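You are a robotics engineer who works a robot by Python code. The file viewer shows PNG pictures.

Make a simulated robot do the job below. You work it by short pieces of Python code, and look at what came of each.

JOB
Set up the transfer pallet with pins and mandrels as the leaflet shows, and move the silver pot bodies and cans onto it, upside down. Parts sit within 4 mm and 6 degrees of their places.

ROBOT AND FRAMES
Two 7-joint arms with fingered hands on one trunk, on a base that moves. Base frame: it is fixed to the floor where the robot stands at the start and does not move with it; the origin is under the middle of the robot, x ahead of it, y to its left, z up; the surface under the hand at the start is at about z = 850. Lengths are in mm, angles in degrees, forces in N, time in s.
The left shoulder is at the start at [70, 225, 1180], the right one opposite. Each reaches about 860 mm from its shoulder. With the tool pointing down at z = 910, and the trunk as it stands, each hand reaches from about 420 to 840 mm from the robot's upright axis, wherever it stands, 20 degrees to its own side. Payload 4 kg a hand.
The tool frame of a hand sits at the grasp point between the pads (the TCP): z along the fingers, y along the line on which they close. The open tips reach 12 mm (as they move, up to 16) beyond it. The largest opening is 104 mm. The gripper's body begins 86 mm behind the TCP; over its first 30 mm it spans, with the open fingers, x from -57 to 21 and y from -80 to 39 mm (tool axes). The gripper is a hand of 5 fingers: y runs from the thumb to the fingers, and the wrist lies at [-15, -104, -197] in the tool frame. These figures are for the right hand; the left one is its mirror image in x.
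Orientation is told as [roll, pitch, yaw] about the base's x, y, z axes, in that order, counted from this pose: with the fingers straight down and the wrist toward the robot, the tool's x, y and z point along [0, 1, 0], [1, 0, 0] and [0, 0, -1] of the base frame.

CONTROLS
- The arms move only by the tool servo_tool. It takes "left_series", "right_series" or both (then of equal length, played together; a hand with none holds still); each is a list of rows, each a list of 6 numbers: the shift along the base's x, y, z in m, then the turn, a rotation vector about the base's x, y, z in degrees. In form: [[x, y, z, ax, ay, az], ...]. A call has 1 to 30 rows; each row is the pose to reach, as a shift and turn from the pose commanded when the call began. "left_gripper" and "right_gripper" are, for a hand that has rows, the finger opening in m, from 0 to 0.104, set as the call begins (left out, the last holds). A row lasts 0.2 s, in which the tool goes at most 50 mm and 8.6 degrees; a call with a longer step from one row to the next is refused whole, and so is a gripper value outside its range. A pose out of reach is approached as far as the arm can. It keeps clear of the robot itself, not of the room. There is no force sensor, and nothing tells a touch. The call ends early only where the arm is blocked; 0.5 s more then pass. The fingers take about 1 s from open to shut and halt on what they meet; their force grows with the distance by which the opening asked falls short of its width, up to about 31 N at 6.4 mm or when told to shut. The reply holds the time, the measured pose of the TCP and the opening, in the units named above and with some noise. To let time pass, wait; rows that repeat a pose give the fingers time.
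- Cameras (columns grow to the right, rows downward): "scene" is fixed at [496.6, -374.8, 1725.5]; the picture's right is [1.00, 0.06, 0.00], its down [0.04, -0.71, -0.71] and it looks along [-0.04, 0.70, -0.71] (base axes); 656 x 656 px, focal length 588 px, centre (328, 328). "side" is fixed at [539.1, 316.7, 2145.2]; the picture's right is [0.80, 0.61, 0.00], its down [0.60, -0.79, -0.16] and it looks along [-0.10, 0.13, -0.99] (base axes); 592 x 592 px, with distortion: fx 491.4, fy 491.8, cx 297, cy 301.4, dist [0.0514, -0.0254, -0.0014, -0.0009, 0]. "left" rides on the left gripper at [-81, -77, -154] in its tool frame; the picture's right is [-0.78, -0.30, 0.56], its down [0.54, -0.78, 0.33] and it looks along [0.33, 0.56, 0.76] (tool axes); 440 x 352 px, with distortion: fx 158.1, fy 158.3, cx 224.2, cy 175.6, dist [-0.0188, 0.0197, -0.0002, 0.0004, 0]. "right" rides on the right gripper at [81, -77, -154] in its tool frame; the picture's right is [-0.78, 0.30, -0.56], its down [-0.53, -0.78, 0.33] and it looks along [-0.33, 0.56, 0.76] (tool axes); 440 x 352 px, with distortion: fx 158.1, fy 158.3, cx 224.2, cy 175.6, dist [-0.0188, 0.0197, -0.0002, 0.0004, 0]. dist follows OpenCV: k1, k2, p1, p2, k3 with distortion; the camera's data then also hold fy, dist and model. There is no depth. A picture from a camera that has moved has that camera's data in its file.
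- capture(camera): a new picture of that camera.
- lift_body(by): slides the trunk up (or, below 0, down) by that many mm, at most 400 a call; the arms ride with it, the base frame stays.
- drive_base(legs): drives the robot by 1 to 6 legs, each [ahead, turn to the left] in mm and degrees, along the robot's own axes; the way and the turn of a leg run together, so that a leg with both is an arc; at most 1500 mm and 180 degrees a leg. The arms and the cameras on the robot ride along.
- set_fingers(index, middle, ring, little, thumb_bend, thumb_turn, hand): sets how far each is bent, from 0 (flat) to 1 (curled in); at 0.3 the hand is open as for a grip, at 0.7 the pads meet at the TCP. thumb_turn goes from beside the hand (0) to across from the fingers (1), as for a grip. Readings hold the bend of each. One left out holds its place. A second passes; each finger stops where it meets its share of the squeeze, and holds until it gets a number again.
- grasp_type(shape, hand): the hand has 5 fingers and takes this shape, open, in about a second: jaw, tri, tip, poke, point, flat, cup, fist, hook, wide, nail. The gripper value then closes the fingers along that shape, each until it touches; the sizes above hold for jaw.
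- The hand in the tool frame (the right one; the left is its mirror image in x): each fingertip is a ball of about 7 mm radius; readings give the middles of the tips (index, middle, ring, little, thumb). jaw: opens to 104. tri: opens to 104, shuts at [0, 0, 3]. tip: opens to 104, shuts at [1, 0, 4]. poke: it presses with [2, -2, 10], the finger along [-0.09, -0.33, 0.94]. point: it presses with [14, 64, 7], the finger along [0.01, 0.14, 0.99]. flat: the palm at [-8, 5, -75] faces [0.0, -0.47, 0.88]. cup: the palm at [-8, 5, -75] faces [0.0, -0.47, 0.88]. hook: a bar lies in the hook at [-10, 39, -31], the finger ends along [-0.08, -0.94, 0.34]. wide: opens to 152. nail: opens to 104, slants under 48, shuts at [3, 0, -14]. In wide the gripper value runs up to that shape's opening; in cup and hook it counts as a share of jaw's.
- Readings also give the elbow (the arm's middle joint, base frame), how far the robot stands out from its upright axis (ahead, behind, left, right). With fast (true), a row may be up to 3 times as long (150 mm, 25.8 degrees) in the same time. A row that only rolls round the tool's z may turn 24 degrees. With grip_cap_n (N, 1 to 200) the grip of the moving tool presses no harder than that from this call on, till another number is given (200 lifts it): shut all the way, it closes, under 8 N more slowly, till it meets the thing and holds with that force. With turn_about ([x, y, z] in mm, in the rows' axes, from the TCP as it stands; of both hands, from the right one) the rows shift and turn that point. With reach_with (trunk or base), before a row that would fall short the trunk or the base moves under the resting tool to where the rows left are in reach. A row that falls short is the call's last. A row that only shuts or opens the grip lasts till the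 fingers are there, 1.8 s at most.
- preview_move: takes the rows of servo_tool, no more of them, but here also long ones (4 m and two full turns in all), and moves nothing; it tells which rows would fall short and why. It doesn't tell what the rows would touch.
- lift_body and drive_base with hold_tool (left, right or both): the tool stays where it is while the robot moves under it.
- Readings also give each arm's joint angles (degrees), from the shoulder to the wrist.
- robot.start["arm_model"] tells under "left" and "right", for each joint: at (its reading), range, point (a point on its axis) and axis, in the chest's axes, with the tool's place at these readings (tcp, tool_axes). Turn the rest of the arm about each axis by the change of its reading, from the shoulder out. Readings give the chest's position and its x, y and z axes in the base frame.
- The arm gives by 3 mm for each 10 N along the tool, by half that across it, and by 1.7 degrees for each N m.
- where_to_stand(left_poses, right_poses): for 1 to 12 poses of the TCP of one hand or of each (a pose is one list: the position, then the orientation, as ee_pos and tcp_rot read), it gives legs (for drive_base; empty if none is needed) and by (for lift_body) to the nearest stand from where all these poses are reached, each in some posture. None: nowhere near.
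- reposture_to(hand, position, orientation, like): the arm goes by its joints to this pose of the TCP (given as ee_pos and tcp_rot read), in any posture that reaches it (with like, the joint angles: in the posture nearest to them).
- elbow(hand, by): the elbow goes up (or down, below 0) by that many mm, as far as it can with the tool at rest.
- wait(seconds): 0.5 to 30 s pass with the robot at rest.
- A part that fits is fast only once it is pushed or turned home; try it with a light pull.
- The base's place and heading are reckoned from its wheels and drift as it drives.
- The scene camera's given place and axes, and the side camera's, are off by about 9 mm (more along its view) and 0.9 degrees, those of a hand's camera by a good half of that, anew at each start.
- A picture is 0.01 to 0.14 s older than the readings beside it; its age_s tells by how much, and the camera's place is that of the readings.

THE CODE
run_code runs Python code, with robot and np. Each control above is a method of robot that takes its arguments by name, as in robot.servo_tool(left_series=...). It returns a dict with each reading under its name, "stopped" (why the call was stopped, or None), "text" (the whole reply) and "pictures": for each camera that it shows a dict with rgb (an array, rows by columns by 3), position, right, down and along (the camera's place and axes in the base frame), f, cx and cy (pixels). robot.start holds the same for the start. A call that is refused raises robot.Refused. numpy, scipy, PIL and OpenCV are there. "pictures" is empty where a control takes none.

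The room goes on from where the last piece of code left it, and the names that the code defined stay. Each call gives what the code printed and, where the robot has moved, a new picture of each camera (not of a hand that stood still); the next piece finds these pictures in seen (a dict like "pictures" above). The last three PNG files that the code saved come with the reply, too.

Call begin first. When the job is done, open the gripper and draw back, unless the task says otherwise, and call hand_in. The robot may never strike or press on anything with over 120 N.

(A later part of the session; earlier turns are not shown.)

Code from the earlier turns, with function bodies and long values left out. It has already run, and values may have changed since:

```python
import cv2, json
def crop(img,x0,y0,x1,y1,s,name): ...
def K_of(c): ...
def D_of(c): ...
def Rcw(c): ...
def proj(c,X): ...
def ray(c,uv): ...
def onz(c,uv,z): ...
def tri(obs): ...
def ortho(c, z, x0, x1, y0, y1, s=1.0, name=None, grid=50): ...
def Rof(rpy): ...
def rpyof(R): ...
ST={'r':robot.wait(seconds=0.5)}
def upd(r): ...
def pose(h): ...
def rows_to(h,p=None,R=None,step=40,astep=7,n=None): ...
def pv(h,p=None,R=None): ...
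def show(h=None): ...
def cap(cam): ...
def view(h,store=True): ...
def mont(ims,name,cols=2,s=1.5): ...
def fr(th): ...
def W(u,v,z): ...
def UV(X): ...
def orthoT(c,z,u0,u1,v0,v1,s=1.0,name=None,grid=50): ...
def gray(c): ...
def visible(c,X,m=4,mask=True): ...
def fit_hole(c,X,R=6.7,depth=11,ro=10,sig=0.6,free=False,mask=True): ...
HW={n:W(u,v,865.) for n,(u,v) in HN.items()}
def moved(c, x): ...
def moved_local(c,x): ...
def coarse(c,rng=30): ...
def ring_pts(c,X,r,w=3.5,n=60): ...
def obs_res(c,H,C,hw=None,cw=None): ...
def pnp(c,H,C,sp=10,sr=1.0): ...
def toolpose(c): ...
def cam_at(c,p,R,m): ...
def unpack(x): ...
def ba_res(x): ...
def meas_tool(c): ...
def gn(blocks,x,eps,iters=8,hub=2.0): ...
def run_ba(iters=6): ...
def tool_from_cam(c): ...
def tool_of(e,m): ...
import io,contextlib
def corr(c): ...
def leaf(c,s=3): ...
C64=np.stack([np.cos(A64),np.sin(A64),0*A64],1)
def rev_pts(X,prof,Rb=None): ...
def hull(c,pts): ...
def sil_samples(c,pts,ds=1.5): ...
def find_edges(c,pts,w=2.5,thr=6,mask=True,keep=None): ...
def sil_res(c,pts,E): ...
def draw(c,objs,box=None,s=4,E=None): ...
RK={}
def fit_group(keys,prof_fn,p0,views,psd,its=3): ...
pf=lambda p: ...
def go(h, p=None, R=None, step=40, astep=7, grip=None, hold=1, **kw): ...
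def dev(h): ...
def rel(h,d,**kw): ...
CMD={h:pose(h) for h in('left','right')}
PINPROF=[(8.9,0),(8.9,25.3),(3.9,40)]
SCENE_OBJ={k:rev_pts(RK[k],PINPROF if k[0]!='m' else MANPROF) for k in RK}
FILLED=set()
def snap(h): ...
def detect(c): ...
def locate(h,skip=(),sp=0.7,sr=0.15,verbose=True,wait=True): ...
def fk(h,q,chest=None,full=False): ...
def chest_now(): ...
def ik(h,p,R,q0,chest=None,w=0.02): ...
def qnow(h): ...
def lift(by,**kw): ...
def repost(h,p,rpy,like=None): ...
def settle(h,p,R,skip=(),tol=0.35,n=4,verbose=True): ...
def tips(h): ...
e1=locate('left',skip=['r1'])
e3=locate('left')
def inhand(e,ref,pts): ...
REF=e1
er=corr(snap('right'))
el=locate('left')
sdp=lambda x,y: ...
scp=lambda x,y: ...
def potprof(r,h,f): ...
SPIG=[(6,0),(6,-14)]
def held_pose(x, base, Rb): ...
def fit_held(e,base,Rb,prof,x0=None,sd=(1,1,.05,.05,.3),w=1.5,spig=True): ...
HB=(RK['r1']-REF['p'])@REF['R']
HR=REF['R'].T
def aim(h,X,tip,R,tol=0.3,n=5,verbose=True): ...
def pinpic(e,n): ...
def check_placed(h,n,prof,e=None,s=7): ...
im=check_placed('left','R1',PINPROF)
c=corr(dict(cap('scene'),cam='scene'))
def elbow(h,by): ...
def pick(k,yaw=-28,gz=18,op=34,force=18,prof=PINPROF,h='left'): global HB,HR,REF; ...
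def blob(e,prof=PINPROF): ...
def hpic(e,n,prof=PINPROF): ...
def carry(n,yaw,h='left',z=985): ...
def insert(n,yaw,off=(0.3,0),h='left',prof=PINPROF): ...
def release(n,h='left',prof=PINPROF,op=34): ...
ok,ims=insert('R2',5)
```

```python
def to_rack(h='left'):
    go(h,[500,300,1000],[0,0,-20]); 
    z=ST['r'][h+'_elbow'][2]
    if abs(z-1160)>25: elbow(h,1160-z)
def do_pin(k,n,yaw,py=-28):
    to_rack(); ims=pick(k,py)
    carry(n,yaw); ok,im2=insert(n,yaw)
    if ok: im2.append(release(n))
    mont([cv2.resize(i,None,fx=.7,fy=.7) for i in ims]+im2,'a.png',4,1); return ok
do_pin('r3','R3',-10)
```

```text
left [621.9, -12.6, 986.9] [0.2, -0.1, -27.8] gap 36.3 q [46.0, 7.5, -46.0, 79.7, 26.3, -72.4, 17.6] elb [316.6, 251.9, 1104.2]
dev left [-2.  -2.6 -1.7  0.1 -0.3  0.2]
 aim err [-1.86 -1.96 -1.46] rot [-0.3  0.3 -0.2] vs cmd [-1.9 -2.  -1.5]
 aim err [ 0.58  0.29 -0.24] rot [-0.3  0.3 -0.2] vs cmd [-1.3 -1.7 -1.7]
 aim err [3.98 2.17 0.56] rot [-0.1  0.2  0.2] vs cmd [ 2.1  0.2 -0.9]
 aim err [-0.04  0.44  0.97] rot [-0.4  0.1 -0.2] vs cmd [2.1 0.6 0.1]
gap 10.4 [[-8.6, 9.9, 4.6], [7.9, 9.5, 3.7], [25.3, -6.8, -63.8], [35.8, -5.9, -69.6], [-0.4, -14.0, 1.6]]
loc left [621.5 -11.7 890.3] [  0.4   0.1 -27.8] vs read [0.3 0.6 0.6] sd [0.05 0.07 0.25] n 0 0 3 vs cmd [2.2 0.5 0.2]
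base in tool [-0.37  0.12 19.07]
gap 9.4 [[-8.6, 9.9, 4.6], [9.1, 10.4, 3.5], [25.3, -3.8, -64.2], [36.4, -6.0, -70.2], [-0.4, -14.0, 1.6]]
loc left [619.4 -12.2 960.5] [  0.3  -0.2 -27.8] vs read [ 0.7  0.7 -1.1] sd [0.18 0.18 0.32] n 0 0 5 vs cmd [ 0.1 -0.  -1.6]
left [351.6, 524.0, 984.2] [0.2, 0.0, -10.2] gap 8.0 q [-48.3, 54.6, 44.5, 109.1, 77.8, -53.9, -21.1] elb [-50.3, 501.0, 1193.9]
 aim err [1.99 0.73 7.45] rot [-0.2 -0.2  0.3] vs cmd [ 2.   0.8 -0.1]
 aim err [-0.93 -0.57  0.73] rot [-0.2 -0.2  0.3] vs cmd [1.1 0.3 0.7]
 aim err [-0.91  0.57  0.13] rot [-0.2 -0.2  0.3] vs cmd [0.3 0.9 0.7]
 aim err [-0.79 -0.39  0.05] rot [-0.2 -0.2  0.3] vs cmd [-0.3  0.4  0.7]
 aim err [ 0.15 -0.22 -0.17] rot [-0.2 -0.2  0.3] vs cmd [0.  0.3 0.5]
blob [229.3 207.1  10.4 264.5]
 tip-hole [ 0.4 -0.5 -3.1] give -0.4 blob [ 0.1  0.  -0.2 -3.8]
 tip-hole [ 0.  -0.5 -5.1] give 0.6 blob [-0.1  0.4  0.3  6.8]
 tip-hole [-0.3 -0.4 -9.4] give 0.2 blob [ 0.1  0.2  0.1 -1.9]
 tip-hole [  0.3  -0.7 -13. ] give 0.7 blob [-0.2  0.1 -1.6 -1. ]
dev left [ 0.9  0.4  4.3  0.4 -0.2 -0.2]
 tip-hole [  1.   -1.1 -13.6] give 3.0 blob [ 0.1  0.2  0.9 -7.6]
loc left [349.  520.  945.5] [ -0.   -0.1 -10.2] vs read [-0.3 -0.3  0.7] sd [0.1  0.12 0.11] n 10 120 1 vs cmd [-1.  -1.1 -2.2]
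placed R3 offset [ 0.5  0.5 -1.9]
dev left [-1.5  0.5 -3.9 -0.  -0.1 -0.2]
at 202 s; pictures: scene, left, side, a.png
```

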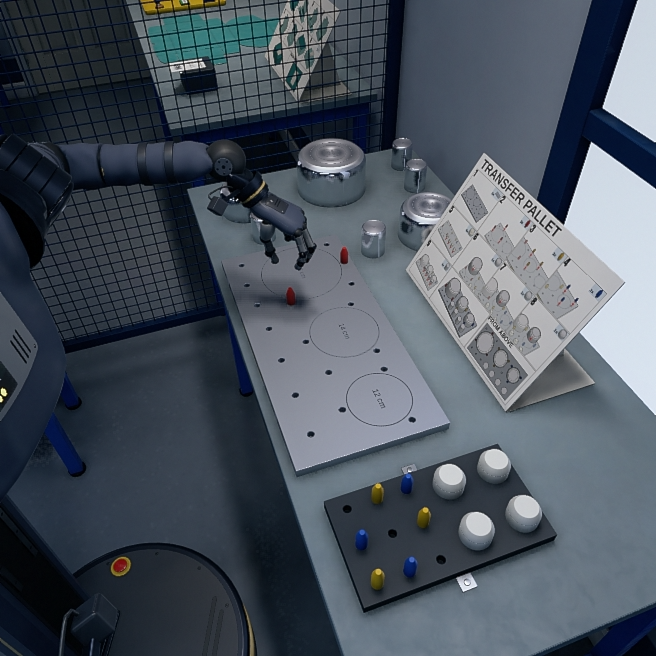

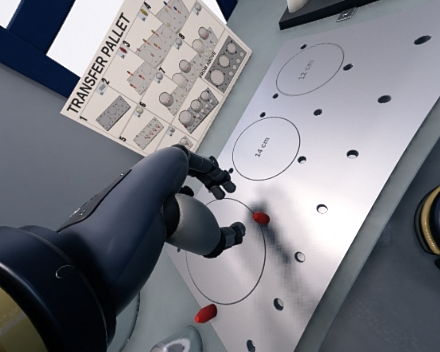

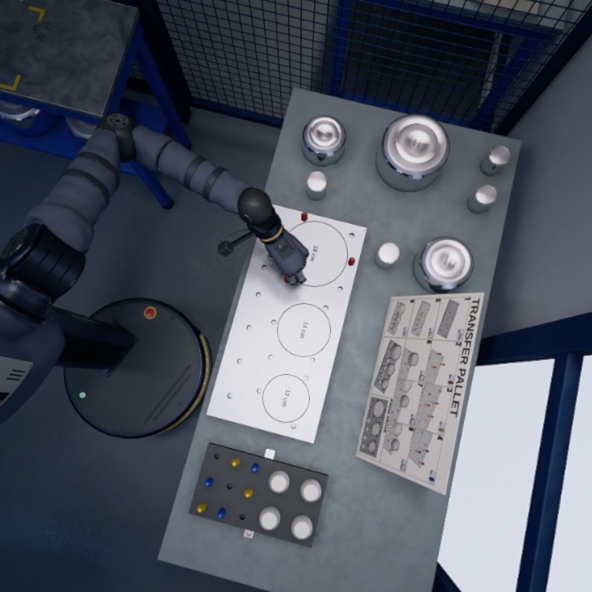

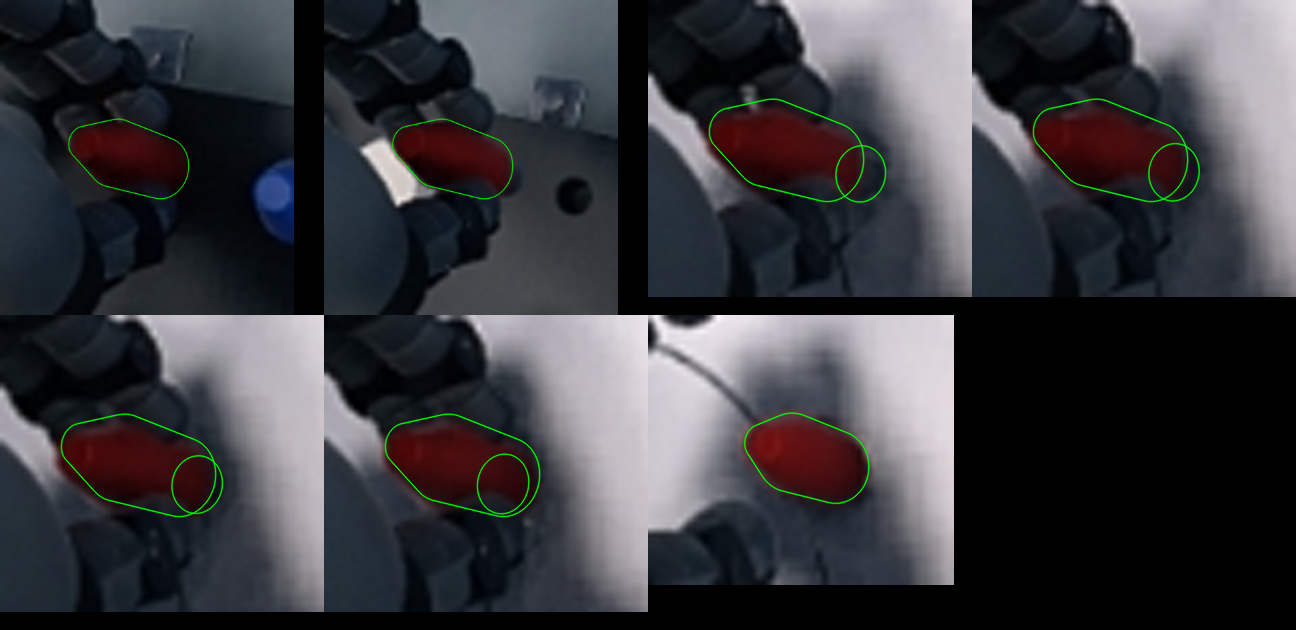

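```python
do_pin('y1','Y1',-10)
```

```text
dev left [ 1.9  1.2  3.  -0.  -0.1 -0. ]
dev left [ 0.5 -1.4  5.4  0.1 -0.  -0.1]
left [529.7, 78.1, 994.6] [0.1, 0.0, -28.1] gap 34.0 q [33.5, 25.8, -41.9, 108.4, 30.6, -78.8, 20.9] elb [250.6, 355.8, 1083.3]
 aim err [ 0.82 -1.8   0.27] rot [0.  0.1 0.1] vs cmd [ 0.8 -1.8  0.3]
 aim err [-0.22  0.12  0.24] rot [0.  0.1 0.1] vs cmd [ 0.6 -1.7  0.5]
 aim err [-1.5  1.   0.3] rot [0.1 0.1 0.2] vs cmd [-0.7 -0.8  0.6]
 aim err [ 0.65  0.97 -0.76] rot [0.1 0.1 0.2] vs cmd [-0.   0.2 -0.2]
 aim err [ 0.64  1.03 -0.83] rot [0.1 0.1 0.2] vs cmd [ 0.5  1.  -0.9]
 aim err [-0.21 -0.13  0.  ] rot [0.1 0.1 0.2] vs cmd [ 0.1  0.7 -0.7]
gap 8.9 [[-9.1, 11.2, 3.8], [9.0, 11.6, 2.9], [25.0, -5.4, -64.8], [36.1, -5.8, -70.1], [0.7, -11.3, 3.2]]
loc left [528.7  79.  889.4] [ -0.1  -0.2 -28.2] vs read [-0.4 -0.6  0.3] sd [0.13 0.11 0.14] n 0 19 3 vs cmd [-0.2  0.4 -0.5]
base in tool [ 0.67  0.23 18.22]
gap 9.1 [[-9.0, 9.9, 4.6], [9.1, 12.3, 3.6], [25.8, -3.7, -66.1], [37.2, -5.8, -71.1], [0.8, -12.5, 3.1]]
loc left [527.1  78.6 961.2] [  0.1   0.1 -28.1] vs read [ 0.4 -0.4 -0.6] sd [0.22 0.2  0.23] n 0 33 4 vs cmd [-1.8 -0.  -0.7]
left [475.8, 522.2, 984.2] [0.2, -0.4, -10.1] gap 9.2 q [-13.5, 76.3, 1.9, 92.4, 83.1, -42.2, -11.9] elb [72.3, 545.8, 1246.1]
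 aim err [1.31 1.09 5.93] rot [-0.2  0.2  0.2] vs cmd [ 0.8  0.  -1.6]
 aim err [-0.81 -0.11  0.79] rot [-0.2  0.2  0.2] vs cmd [ 0.  -0.1 -0.8]
 aim err [-0.63 -0.05 -0.54] rot [-0.2  0.3  0.2] vs cmd [-0.5 -0.1 -1.5]
 aim err [0.46 0.07 0.37] rot [-0.2  0.3  0.2] vs cmd [ 0.1 -0.  -1. ]
 aim err [-0.57  0.19  0.48] rot [-0.2  0.2  0.2] vs cmd [-0.5  0.2 -0.6]
 aim err [-0.43  0.2   0.34] rot [-0.2  0.3  0.2] vs cmd [-0.9  0.3 -0.4]
blob [228.2 205.7  14.  270.8]
 tip-hole [ 0.7 -0.5 -3.2] give -1.0 blob [-0.   0.1  0.7 -2.3]
 tip-hole [-0.2 -0.2 -6.2] give -1.0 blob [  0.2   0.4  -1.9 -14.2]
 tip-hole [-0.3 -0.1 -9.1] give 0.1 blob [  0.1   0.4  -2.1 -11.2]
 tip-hole [ -0.1  -0.4 -13.6] give -0.4 blob [ -0.    0.2  -0.4 -13.9]
 tip-hole [  0.2  -0.5 -14.3] give 1.9 blob [ -0.1   0.5  -1.8 -10.4]
loc left [474.8 521.3 947.1] [  0.3  -0.3 -10.2] vs read [-0.7 -0.5  0.1] sd [0.12 0.08 0.11] n 5 98 2 vs cmd [-0.1 -0.2 -1.1]
placed Y1 offset [ 0.3 -0.2 -0.8]
at 242 s; pictures: scene, left, side, a.png
```

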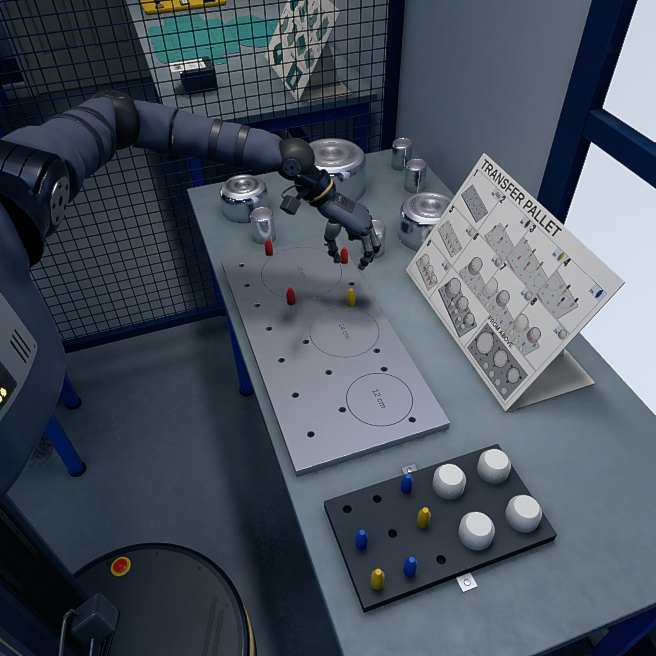

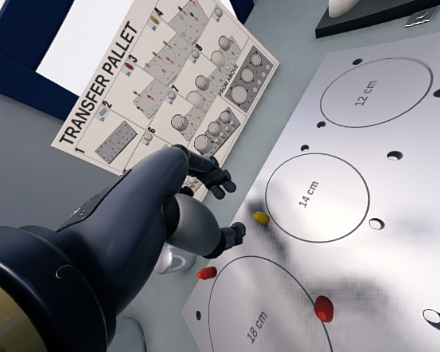

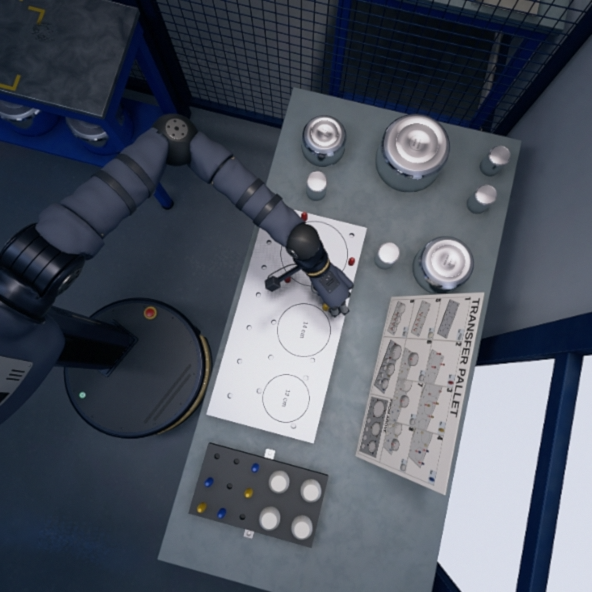

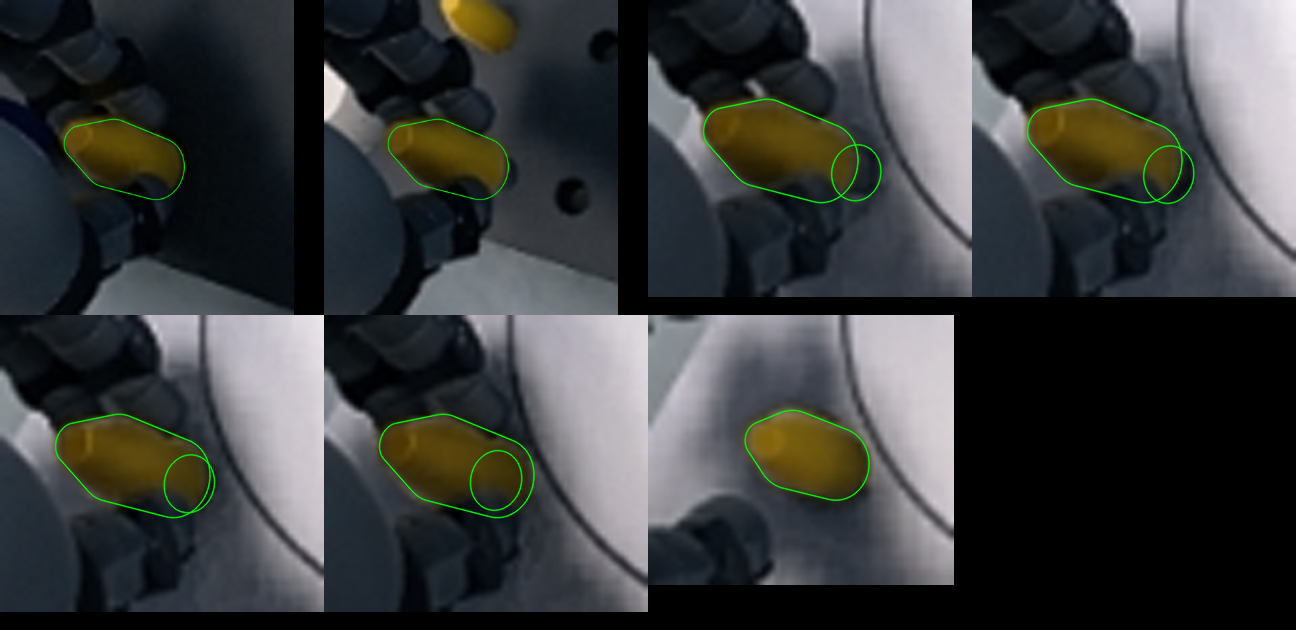

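```python
if do_pin('y2','Y2',-10):
    import shutil; shutil.copy('a.png','b.png')
    do_pin('y3','Y3',-20)
```

```text
left [597.3, 45.1, 990.1] [-0.2, 0.2, -27.8] gap 34.5 q [42.0, 17.3, -44.7, 90.7, 30.7, -73.9, 17.5] elb [294.8, 308.2, 1099.9]
 aim err [-1.7  -1.25 -1.11] rot [-0.  -0.2 -0.1] vs cmd [-1.7 -1.3 -1.1]
 aim err [ 0.43 -0.06 -0.28] rot [-0.1 -0.2 -0.1] vs cmd [-1.3 -1.3 -1.4]
 aim err [1.05 1.16 0.79] rot [ 0.2 -0.1 -0.1] vs cmd [-0.7 -0.1 -0.3]
 aim err [ 0.16  1.02 -0.05] rot [ 0.1 -0.1 -0.1] vs cmd [-0.5  0.9 -0.4]
 aim err [ 0.38 -0.06 -0.09] rot [ 0.1 -0.1 -0.1] vs cmd [-0.1  0.7 -0.4]
gap 9.3 [[-8.0, 11.1, 3.8], [7.7, 10.4, 4.2], [25.7, -4.7, -65.2], [36.8, -6.3, -69.7], [-0.5, -14.3, 3.1]]
loc left [599.1  43.6 888.7] [ -0.1   0.  -28. ] vs read [ 0.5 -0.3 -0.4] sd [0.09 0.1  0.28] n 0 0 3 vs cmd [ 0.3  0.7 -0.8]
base in tool [-0.31 -0.69 17.52]
gap 7.9 [[-8.0, 11.1, 3.8], [7.7, 10.4, 4.2], [24.6, -5.3, -65.9], [37.6, -5.8, -71.0], [0.7, -14.3, 3.1]]
loc left [598.7  43.5 961.1] [ -0.1   0.1 -27.9] vs read [0.2 0.2 0.1] sd [0.19 0.17 0.29] n 1 11 3 vs cmd [-0.1  0.7 -0.4]
dev left [-1.2 -2.1 -3.4  0.3 -0.1 -0. ]
left [527.9, 390.8, 981.6] [0.3, 0.0, -10.0] gap 8.6 q [14.2, 60.4, -17.9, 101.8, 55.1, -57.7, 10.6] elb [128.2, 509.4, 1163.2]
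 aim err [-1.89  0.88  5.29] rot [-0.3 -0.   0.2] vs cmd [-1.2  0.6 -2.2]
 aim err [ 0.91 -0.51  1.22] rot [-0.3  0.   0.2] vs cmd [-0.3  0.  -1. ]
 aim err [-0.04 -0.58 -0.06] rot [-0.3 -0.   0.2] vs cmd [-0.5 -0.4 -1.3]
 aim err [ 0.09 -0.52  0.78] rot [-0.3 -0.   0.2] vs cmd [-0.4 -0.8 -0.5]
 aim err [0.26 0.44 0.37] rot [-0.3 -0.   0.2] vs cmd [-0.2 -0.3 -0.3]
 aim err [ 0.55 -0.47 -0.11] rot [-0.3 -0.   0.2] vs cmd [ 0.3 -0.9 -0.5]
blob [229.7 206.   14.6 267.2]
 tip-hole [ 0.5 -0.2 -3.5] give -0.9 blob [ -0.4  -0.1   0.6 -10.9]
 tip-hole [ 0.  -0.1 -6. ] give -0.4 blob [-0.6  0.7 -0.4  2.4]
 tip-hole [-0.3 -0.2 -9.9] give -0.3 blob [-0.5  0.5 -0.9 -6.4]
 tip-hole [ -0.1  -0.2 -13.2] give 0.4 blob [-0.6  0.4 -0.7  0.7]
 tip-hole [  0.2   0.2 -13.8] give 2.8 blob [-0.9  0.1 -1.5 -8.3]
loc left [530.5 392.6 946.9] [ -0.2   0.1 -10.1] vs read [-0.5 -0.8  0.3] sd [0.12 0.13 0.12] n 5 72 2 vs cmd [ 0.4 -0.4 -0.2]
placed Y2 offset [-0.9 -0.8  2.2]
dev left [ 2.5  2.   1.6 -0.1 -0.2 -0.1]
left [529.3, -51.5, 991.6] [0.2, 0.0, -27.9] gap 35.5 q [38.9, 7.8, -51.6, 97.7, 18.9, -82.0, 29.0] elb [285.3, 253.0, 1076.4]
 aim err [-0.8   0.    0.64] rot [-0.2  0.1  0. ] vs cmd [-0.8  0.   0.6]
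 aim err [-0.92  0.08  0.05] rot [-0.2  0.1 -0.1] vs cmd [-0.9  0.1  0.1]
 aim err [ 1.4  -0.93 -0.15] rot [-0.1 -0.  -0.1] vs cmd [ 0.5 -0.9 -0.1]
 aim err [-0.58 -0.56  0.17] rot [-0.2  0.1 -0.1] vs cmd [-0.4 -1.2  0.1]
 aim err [ 0.71  0.21 -0.19] rot [-0.2  0.  -0.1] vs cmd [ 0.5 -0.9 -0.1]
gap 10.3 [[-9.1, 12.7, 3.4], [8.8, 10.1, 2.7], [24.9, -4.4, -64.3], [36.5, -4.9, -70.1], [0.9, -11.7, 2.5]]
loc left [529.7 -49.6 889.2] [  0.2   0.  -27.9] vs read [0. 0. 0.] sd [0.7 0.7 0.7] n 0 0 0 vs cmd [ 0.4 -0.6  0.1]
base in tool [-0.78 -0.31 18.03]
gap 8.7 [[-10.3, 13.4, 3.7], [8.8, 10.1, 2.7], [24.5, -4.5, -66.1], [36.5, -4.9, -70.1], [0.2, -12.3, 3.5]]
loc left [530.1 -48.5 962.6] [  0.2  -0.  -27.9] vs read [0.2 0.1 0.5] sd [0.41 0.3  0.51] n 1 13 2 vs cmd [0.8 0.4 1.5]
left [391.5, 411.5, 984.4] [0.1, 0.0, -20.0] gap 9.1 q [-11.0, 106.8, -33.2, 118.9, 46.3, -8.2, 43.4] elb [103.5, 545.0, 1408.7]
dev left [ 3.5  0.1  1.1  0.2  0.  -0. ]
 aim err [ 1.35 -1.06  8.55] rot [-0.  -0.1  0.1] vs cmd [ 1.9 -0.7  1. ]
dev left [ 2.4  1.   2.6  0.2 -0.1 -0. ]
 aim err [-0.51 -0.54  1.56] rot [-0.1 -0.1  0.1] vs cmd [ 1.4 -1.3  2.6]
 aim err [-0.52 -0.33 -0.78] rot [-0.1 -0.1  0.1] vs cmd [ 0.9 -1.5  1.5]
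 aim err [-0.54 -0.34 -0.74] rot [-0.1 -0.1  0.1] vs cmd [ 0.5 -1.8  0.9]
 aim err [ 0.53  0.75 -0.93] rot [-0.1 -0.1  0.1] vs cmd [ 1.1 -0.9  0.1]
 aim err [-0.35 -1.2  -0.43] rot [-0.1 -0.1  0.1] vs cmd [ 0.7 -2.3 -0.1]
blob [230.  204.1  17.8 302.2]
 tip-hole [ 0.5 -0.8 -0.6] give 2.3 blob [-0.3  0.6 -0.2 16.5]
dev left [ 2.5  0.1  4.6  0.1 -0.3 -0.1]
 tip-hole [ 0.9 -0.5 -1.1] give 4.9 blob [-0.4  0.8 -1.1 18.8]
NOT IN?
at 314 s; pictures: scene, left, side, b.png, a.png
```

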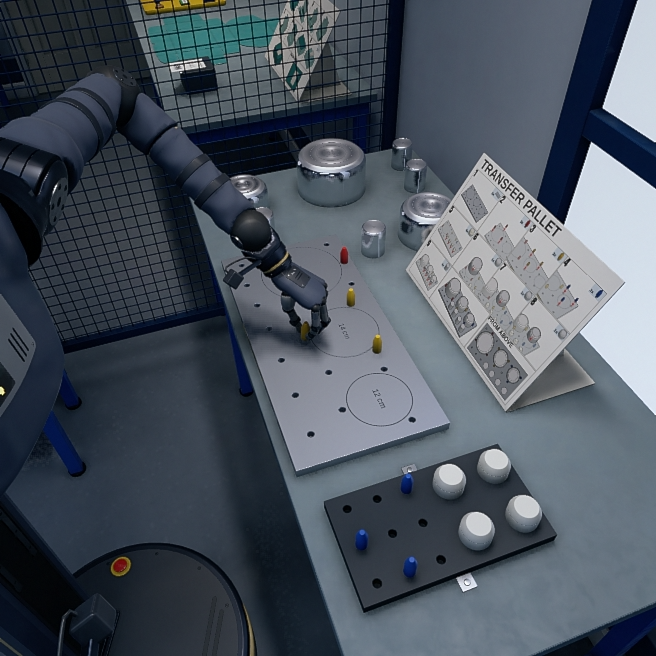

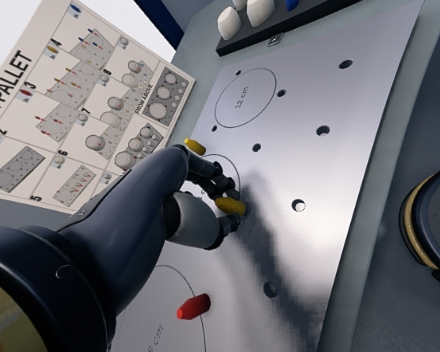

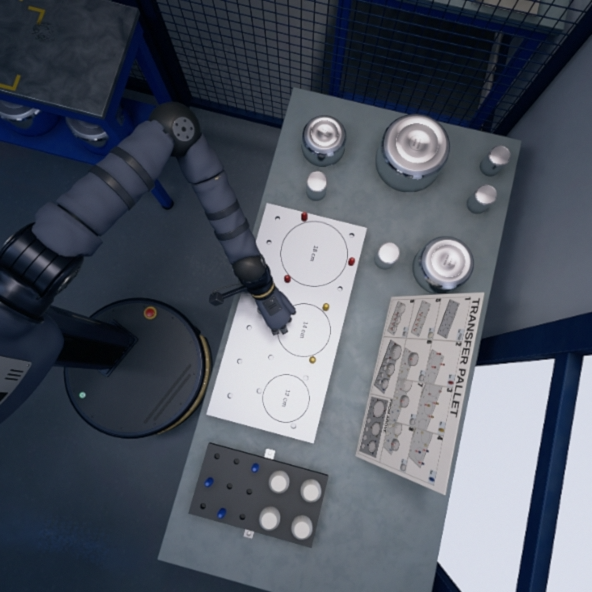

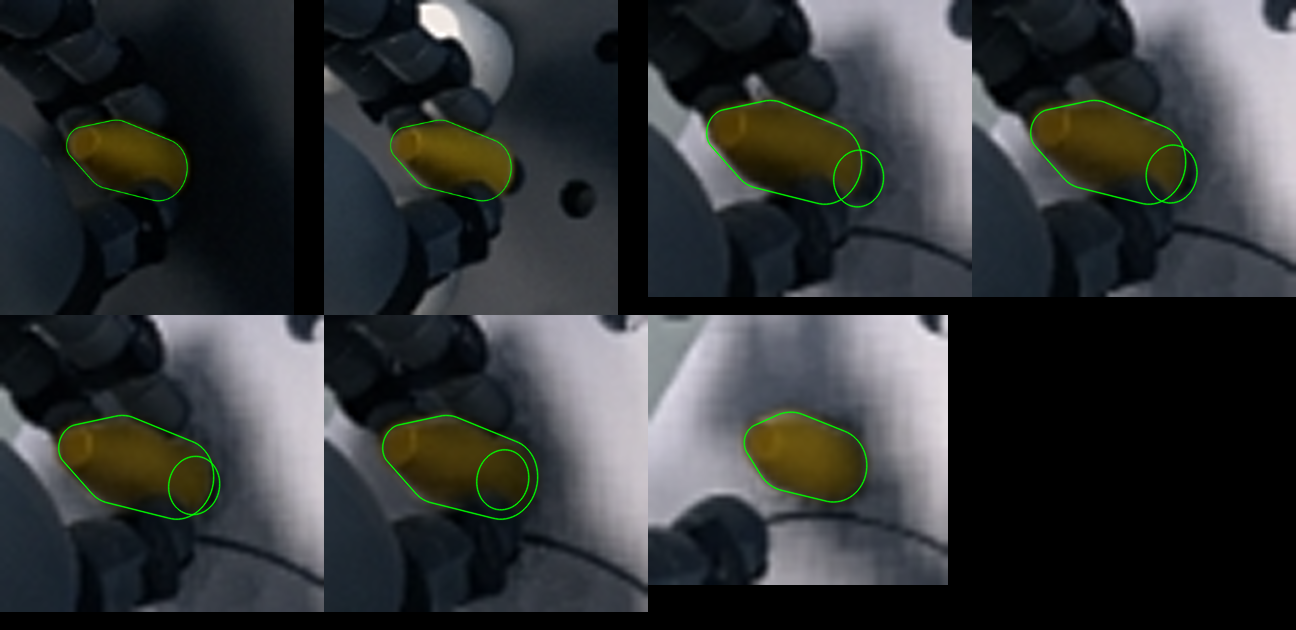

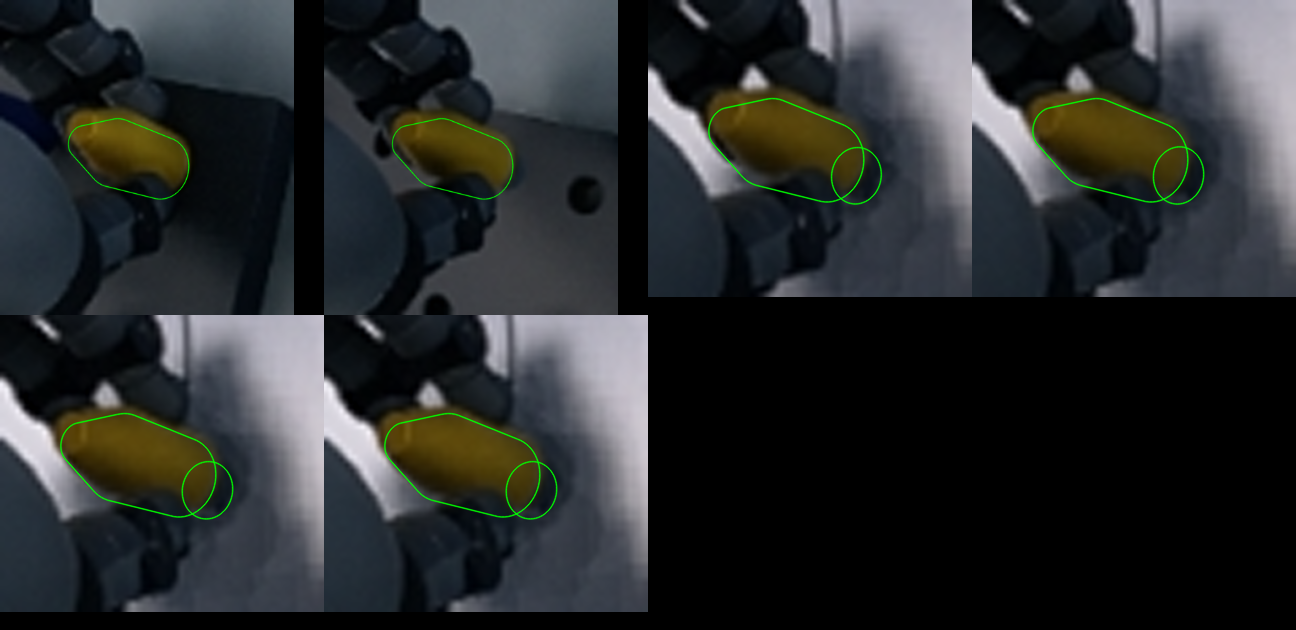

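```python
rel('left',[0,0,10],step=3); rel('left',[0,0,50],step=15)
elbow('left',-150); show('left')
def chroma_cam(e):
    I=e['rgb'].astype(float); ch=I.max(2)-I.min(2); sat=ch/(I.max(2)+15)
    d=dict(e); d['rgb']=np.repeat((np.clip((sat-0.25)/0.5,0,1)*255)[...,None],3,2); return d
def fit_held2(e,prof=PINPROF,x0=None):
    x=np.zeros(5) if x0 is None else x0.copy(); ec=chroma_cam(e)
    def parts(x):
        b,Rr=held_pose(x,HB,HR); X=e['R']@b+e['p']; Rw=e['R']@Rr
        return rev_pts(X,prof,Rw),rev_pts(X,SPIG,Rw)
    def keep(Pp,N):
        # leave out where thumb and index cover the pin
        return (np.linalg.norm(Pp-[235,218],axis=1)>9)&(np.linalg.norm(Pp-[235,199],axis=1)>4.5)
    for it in range(3):
        o,sp=parts(x); V,eq=hull(e,o)
        E=find_edges(ec,o,w=3 if it==0 else 2,mask=False,thr=30,keep=keep)
        f=lambda x:np.r_[(sil_res(e,parts(x)[0],E)-x[5])/0.3,x/np.array((1.5,1.5,.05,.05,.3,0.5))]
        with contextlib.redirect_stdout(io.StringIO()): y,s_=gn([(f,list(range(6)))],np.r_[x,0],np.array([1e-2,1e-2,1e-4,1e-4,1e-2,1e-2]),5,hub=1.0)
        x=y[:5]
    b,Rr=held_pose(x,HB,HR); tip=b+Rr@[0,0,-14]
    print('held: shift',x[[0,1,4]].round(2),'tilt',np.degrees(x[2:4]).round(1),'grow',y[5].round(2),'tip',tip.round(2),'assumed',(HB+HR@[0,0,-14]).round(2))
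    return x,tip,parts(x),E
e=locate('left'); x,tip,pp,E=fit_held2(e); ims=[draw(e,list(pp),box=(205,180,265,235),s=10,E=E),draw(e,[],box=(205,180,265,235),s=10)]
sv=HB.copy(),HR.copy(); HB=np.array([0.05,0,17.8]); HR=e1['R'].T
for c in (e1,e3,el): 
    x1,t1,pp,E=fit_held2(c)
ims+=[draw(el,list(pp),box=(205,180,265,235),s=10,E=E),draw(el,[],box=(205,180,265,235),s=10)]
HB,HR=sv
mont(ims,'a.png',2,1)
```

```text
left [389.6, 412.5, 955.5] [0.0, 0.0, -20.1] gap 10.1 q [94.3, 97.9, -126.9, 117.2, 67.7, -24.9, 7.9] elb [42.3, 553.2, 1304.9]
loc left [389.2 412.7 955.4] [ -0.    0.1 -20.1] vs read [-0.5  0.2  0.6] sd [0.11 0.14 0.15] n 8 88 4 vs cmd [-0.   0.2 -1.6]
held: shift [-1.28  1.6   0.01] tilt [ 5.7 -5.3] grow -0.99 tip [-4.79 -1.55 31.66] assumed [-0.83 -0.3  32.02]
held: shift [ 0.45  0.77 -0.01] tilt [ 1.  -3.1] grow -0.53 tip [-1.    0.25 31.74] assumed [ 1.10e-01 -3.00e-02  3.18e+01]
held: shift [ 1.22  0.29 -0.01] tilt [ 1.5 -1. ] grow -0.66 tip [ 0.83 -0.49 31.78] assumed [ 1.10e-01 -3.00e-02  3.18e+01]
held: shift [ 1.55 -0.42 -0.  ] tilt [ 2.5 -0.6] grow -0.97 tip [ 1.34 -1.71 31.77] assumed [ 1.10e-01 -3.00e-02  3.18e+01]
at 320 s; pictures: scene, left, side, a.png
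```

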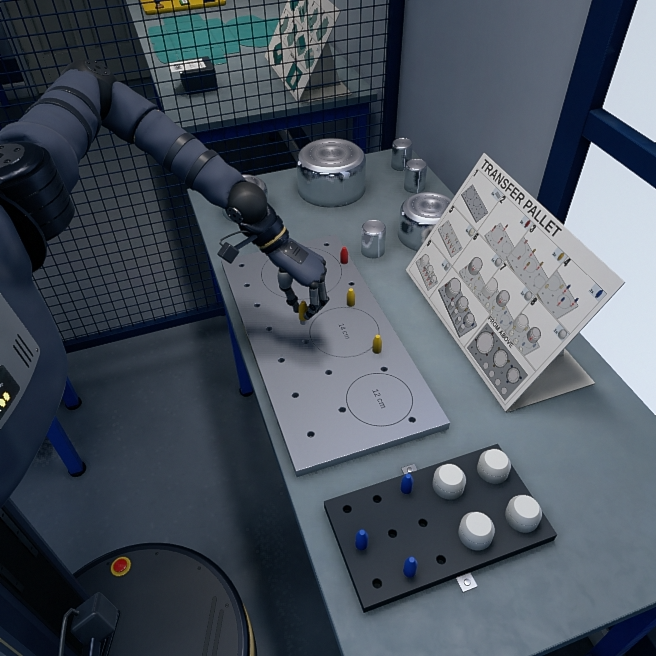

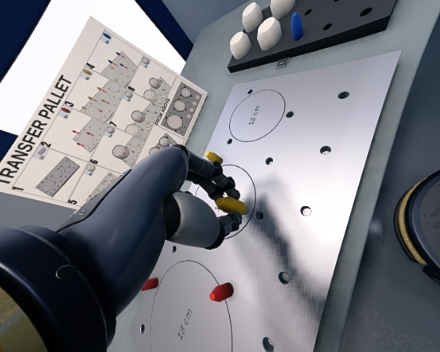

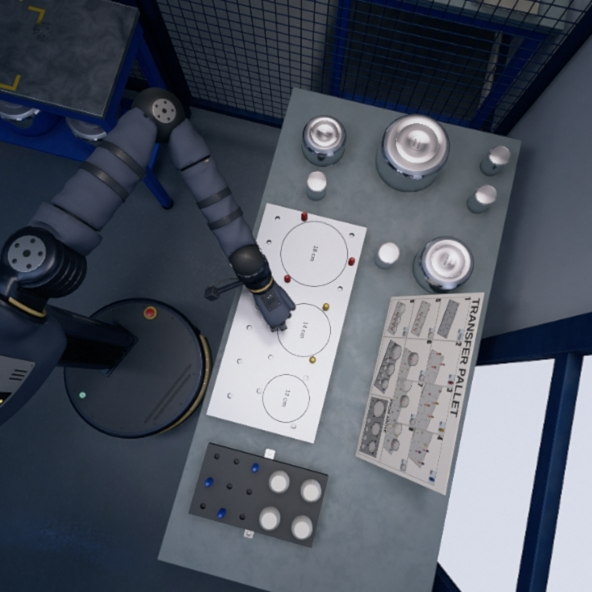

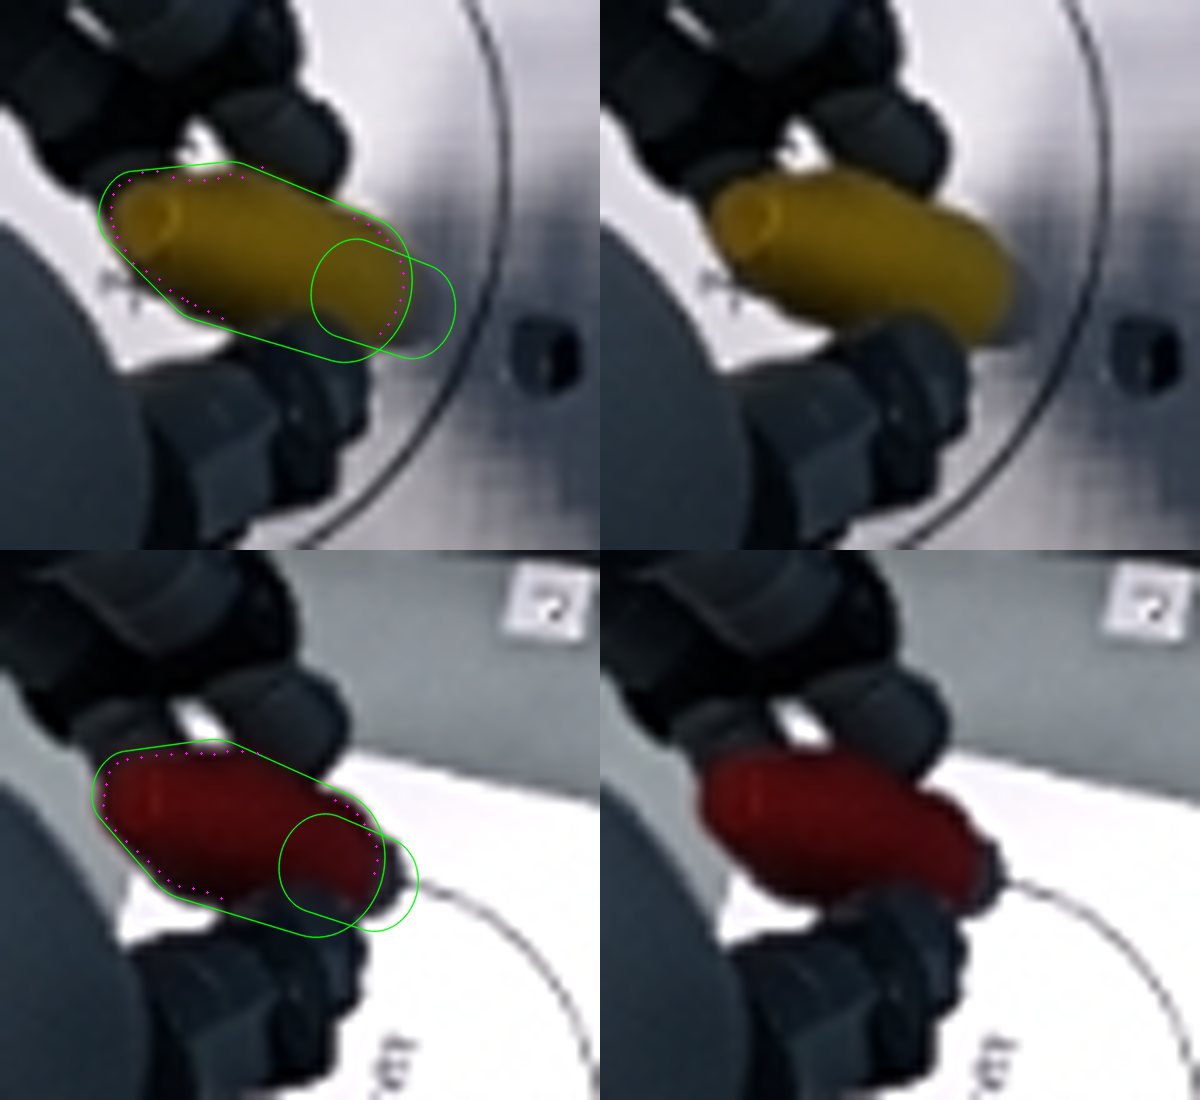

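```python
er0,el0=er,el
rel('left',[0,0,40]); 
go('left',[470,230,1060],[0,0,-28]); show('left')
go('right',[500,-80,1040],[0,-35,40],grip=30)
go('right',[560,110,985],[0,-35,55])
upd(robot.wait(seconds=0.5)); er=corr(snap('right')); el=locate('left'); tips('left')
x,tip,pp,E=fit_held2(el)
u,v=proj(er,el['p']).astype(int)
mont([draw(er,list(pp),box=(u-35,v-30,u+25,v+45),s=9),draw(el,list(pp),box=(205,175,265,250),s=9)],'a.png',2,1)
```

```text
left [469.5, 229.1, 1061.9] [0.0, 0.0, -28.1] gap 10.1 q [98.2, 69.9, -113.0, 125.6, 59.9, -44.8, 39.9] elb [200.6, 531.4, 1337.8]
dev right [-0.5  1.1  4.2 -0.2  0.1  0.2]
dev right [-2.9  1.   1.7 -0.5 -0.2 -0.2]
loc left [ 470.   229.1 1061.4] [ -0.   -0.  -28.2] vs read [-0.2  0.6  0.1] sd [0.3  0.27 0.22] n 4 50 7 vs cmd [-0.  -0.9  1.4]
gap 10.1 [[-10.0, 11.8, 2.8], [9.1, 8.4, 2.5], [24.5, -4.5, -66.1], [36.5, -4.9, -70.1], [0.4, -11.9, 1.7]]
held: shift [-1.04  1.81 -0.01] tilt [ 5.2 -3.4] grow -0.75 tip [-3.58 -1.12 31.77] assumed [-0.83 -0.3  32.02]
at 328 s; pictures: scene, right, left, side, a.png
```

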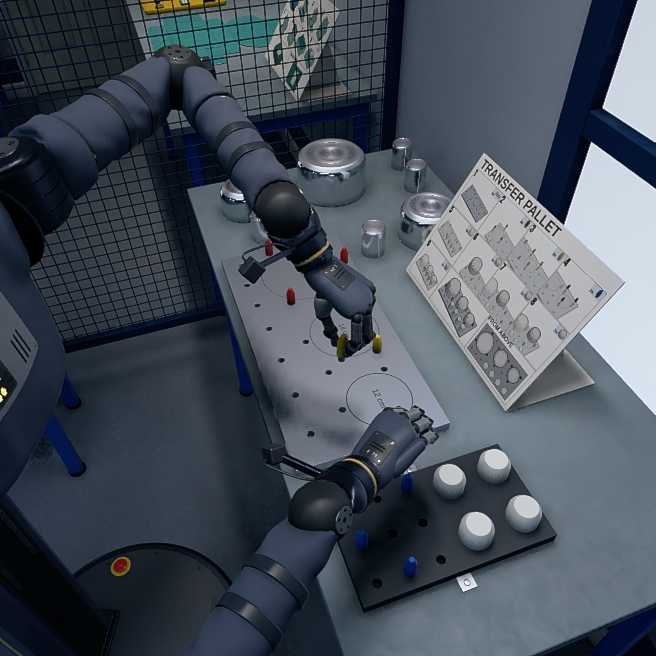

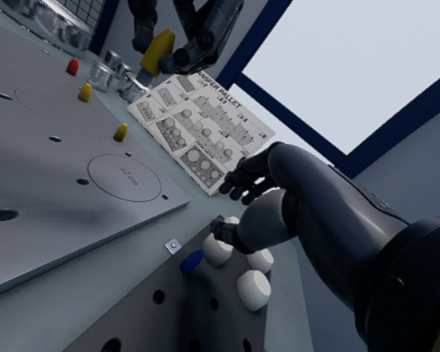

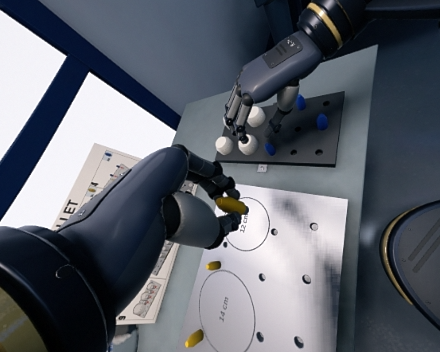

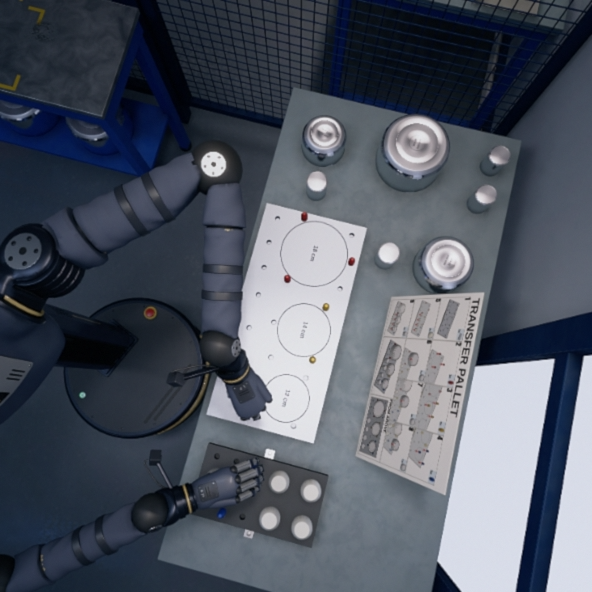

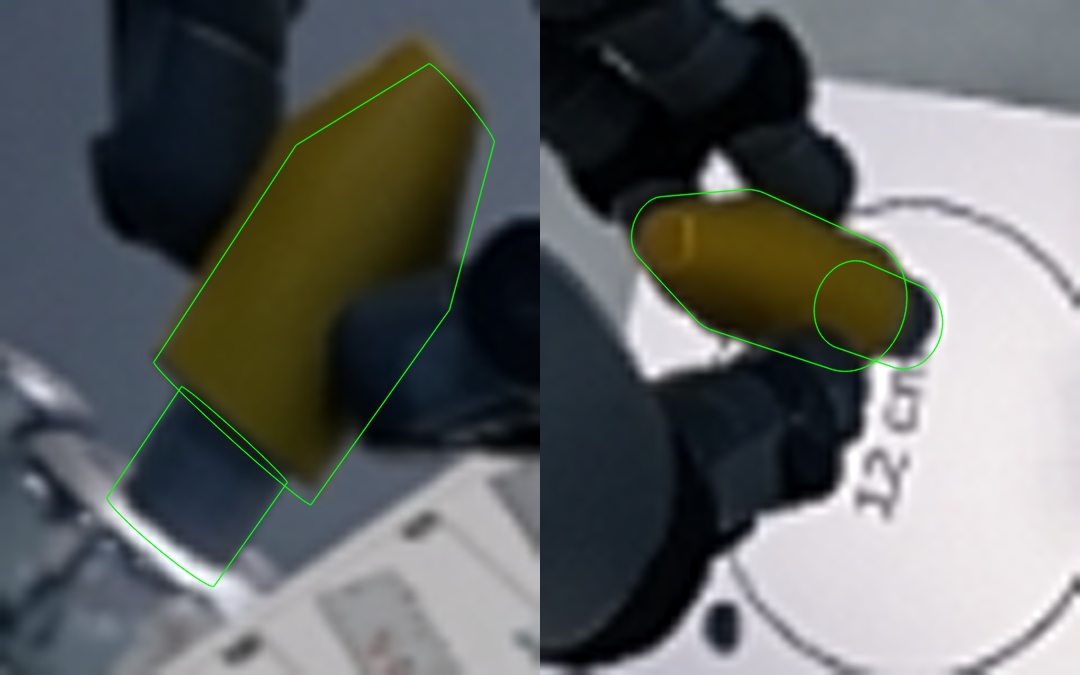

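```python
def fit2(el,er,x0,prof=PINPROF,spig=[(6,0),(6,-13.5)]):
    base=np.array([0,0,18.]); Rb=np.diag([1,-1,-1.])
    def parts(x):
        b,Rr=held_pose(x,base,Rb); X=el['R']@b+el['p']; Rw=el['R']@Rr
        return rev_pts(X,prof,Rw),rev_pts(X,spig,Rw)
    cams=lambda x:(el,moved(er,np.r_[x[5:8],0,0,0]))
    x=np.r_[x0,0,0,-2]
    for it in range(4):
        o,sp=parts(x); EE=[]
        for j,c in enumerate(cams(x)):
            V,eq=hull(c,o); V2,eq2=hull(c,sp); I=c['rgb'].astype(float); sat=(I.max(2)-I.min(2))/(I.max(2)+15)
            def keep(Pp,N):
                Q=Pp-N*2; ok=sat[Q[:,1].round().astype(int),Q[:,0].round().astype(int)]>0.5
                return ok&((Pp@eq2[:,:2].T+eq2[:,2]).max(1)>0.5)
            EE.append((find_edges(c,o,w=2,mask=False,thr=10,keep=keep),find_edges(c,sp,w=2,mask=False,thr=14,keep=lambda Pp,N:(Pp@eq[:,:2].T+eq[:,2]).max(1)>1.0)))
        def f(x):
            o,sp=parts(x); out=[x[:5]/[3,3,.1,.1,1],(x[5:8]-[0,0,-2])/[1,1,1.5]]
            for c,(E,E2) in zip(cams(x),EE): out+=[sil_res(c,o,E)/0.4,sil_res(c,sp,E2)/0.5]
            return np.concatenate(out)
        with contextlib.redirect_stdout(io.StringIO()): x,s_=gn([(f,list(range(8)))],x,np.array([1e-2,1e-2,1e-4,1e-4,1e-2,1e-2,1e-2,1e-2]),5,hub=0.8)
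    b,Rr=held_pose(x,base,Rb); tip=b+Rr@[0,0,-14]
    print('shift',x[[0,1,4]].round(2),'tilt',np.degrees(x[2:4]).round(1),'cam',x[5:8].round(1),'tip',tip.round(2),'sd',s_[:2].round(2),np.degrees(s_[2:4]).round(1))
    u,v=proj(er,el['p']).astype(int); cs=cams(x)
    return b,Rr,[draw(cs[1],list(parts(x)),box=(u-35,v-30,u+25,v+45),s=5.5,E=np.concatenate(EE[1])),draw(el,list(parts(x)),box=(205,175,265,250),s=5.5,E=np.concatenate(EE[0]))]
b1,R1_,im1=fit2(el0,er0,np.array([1,0,0,0,0.]))
b2,R2_,im2=fit2(el,er,np.array([-1.5,1.2,0.06,-0.05,0.]))
mont(im1+im2,'a.png',4,1)
```

```text
shift [ 2.13 -0.21  0.04] tilt [0.2 1.3] cam [ 0.7 -0.6 -2.4] tip [ 2.79 -0.31 32.03] sd [0.33 0.34] [0.2 0.4]
shift [-1.43  1.5   0.16] tilt [ 2.3 -3.3] cam [ 0.7 -1.  -1. ] tip [-3.1   0.33 32.09] sd [0.33 0.34] [0.2 0.4]
at 328 s; pictures: a.png
```

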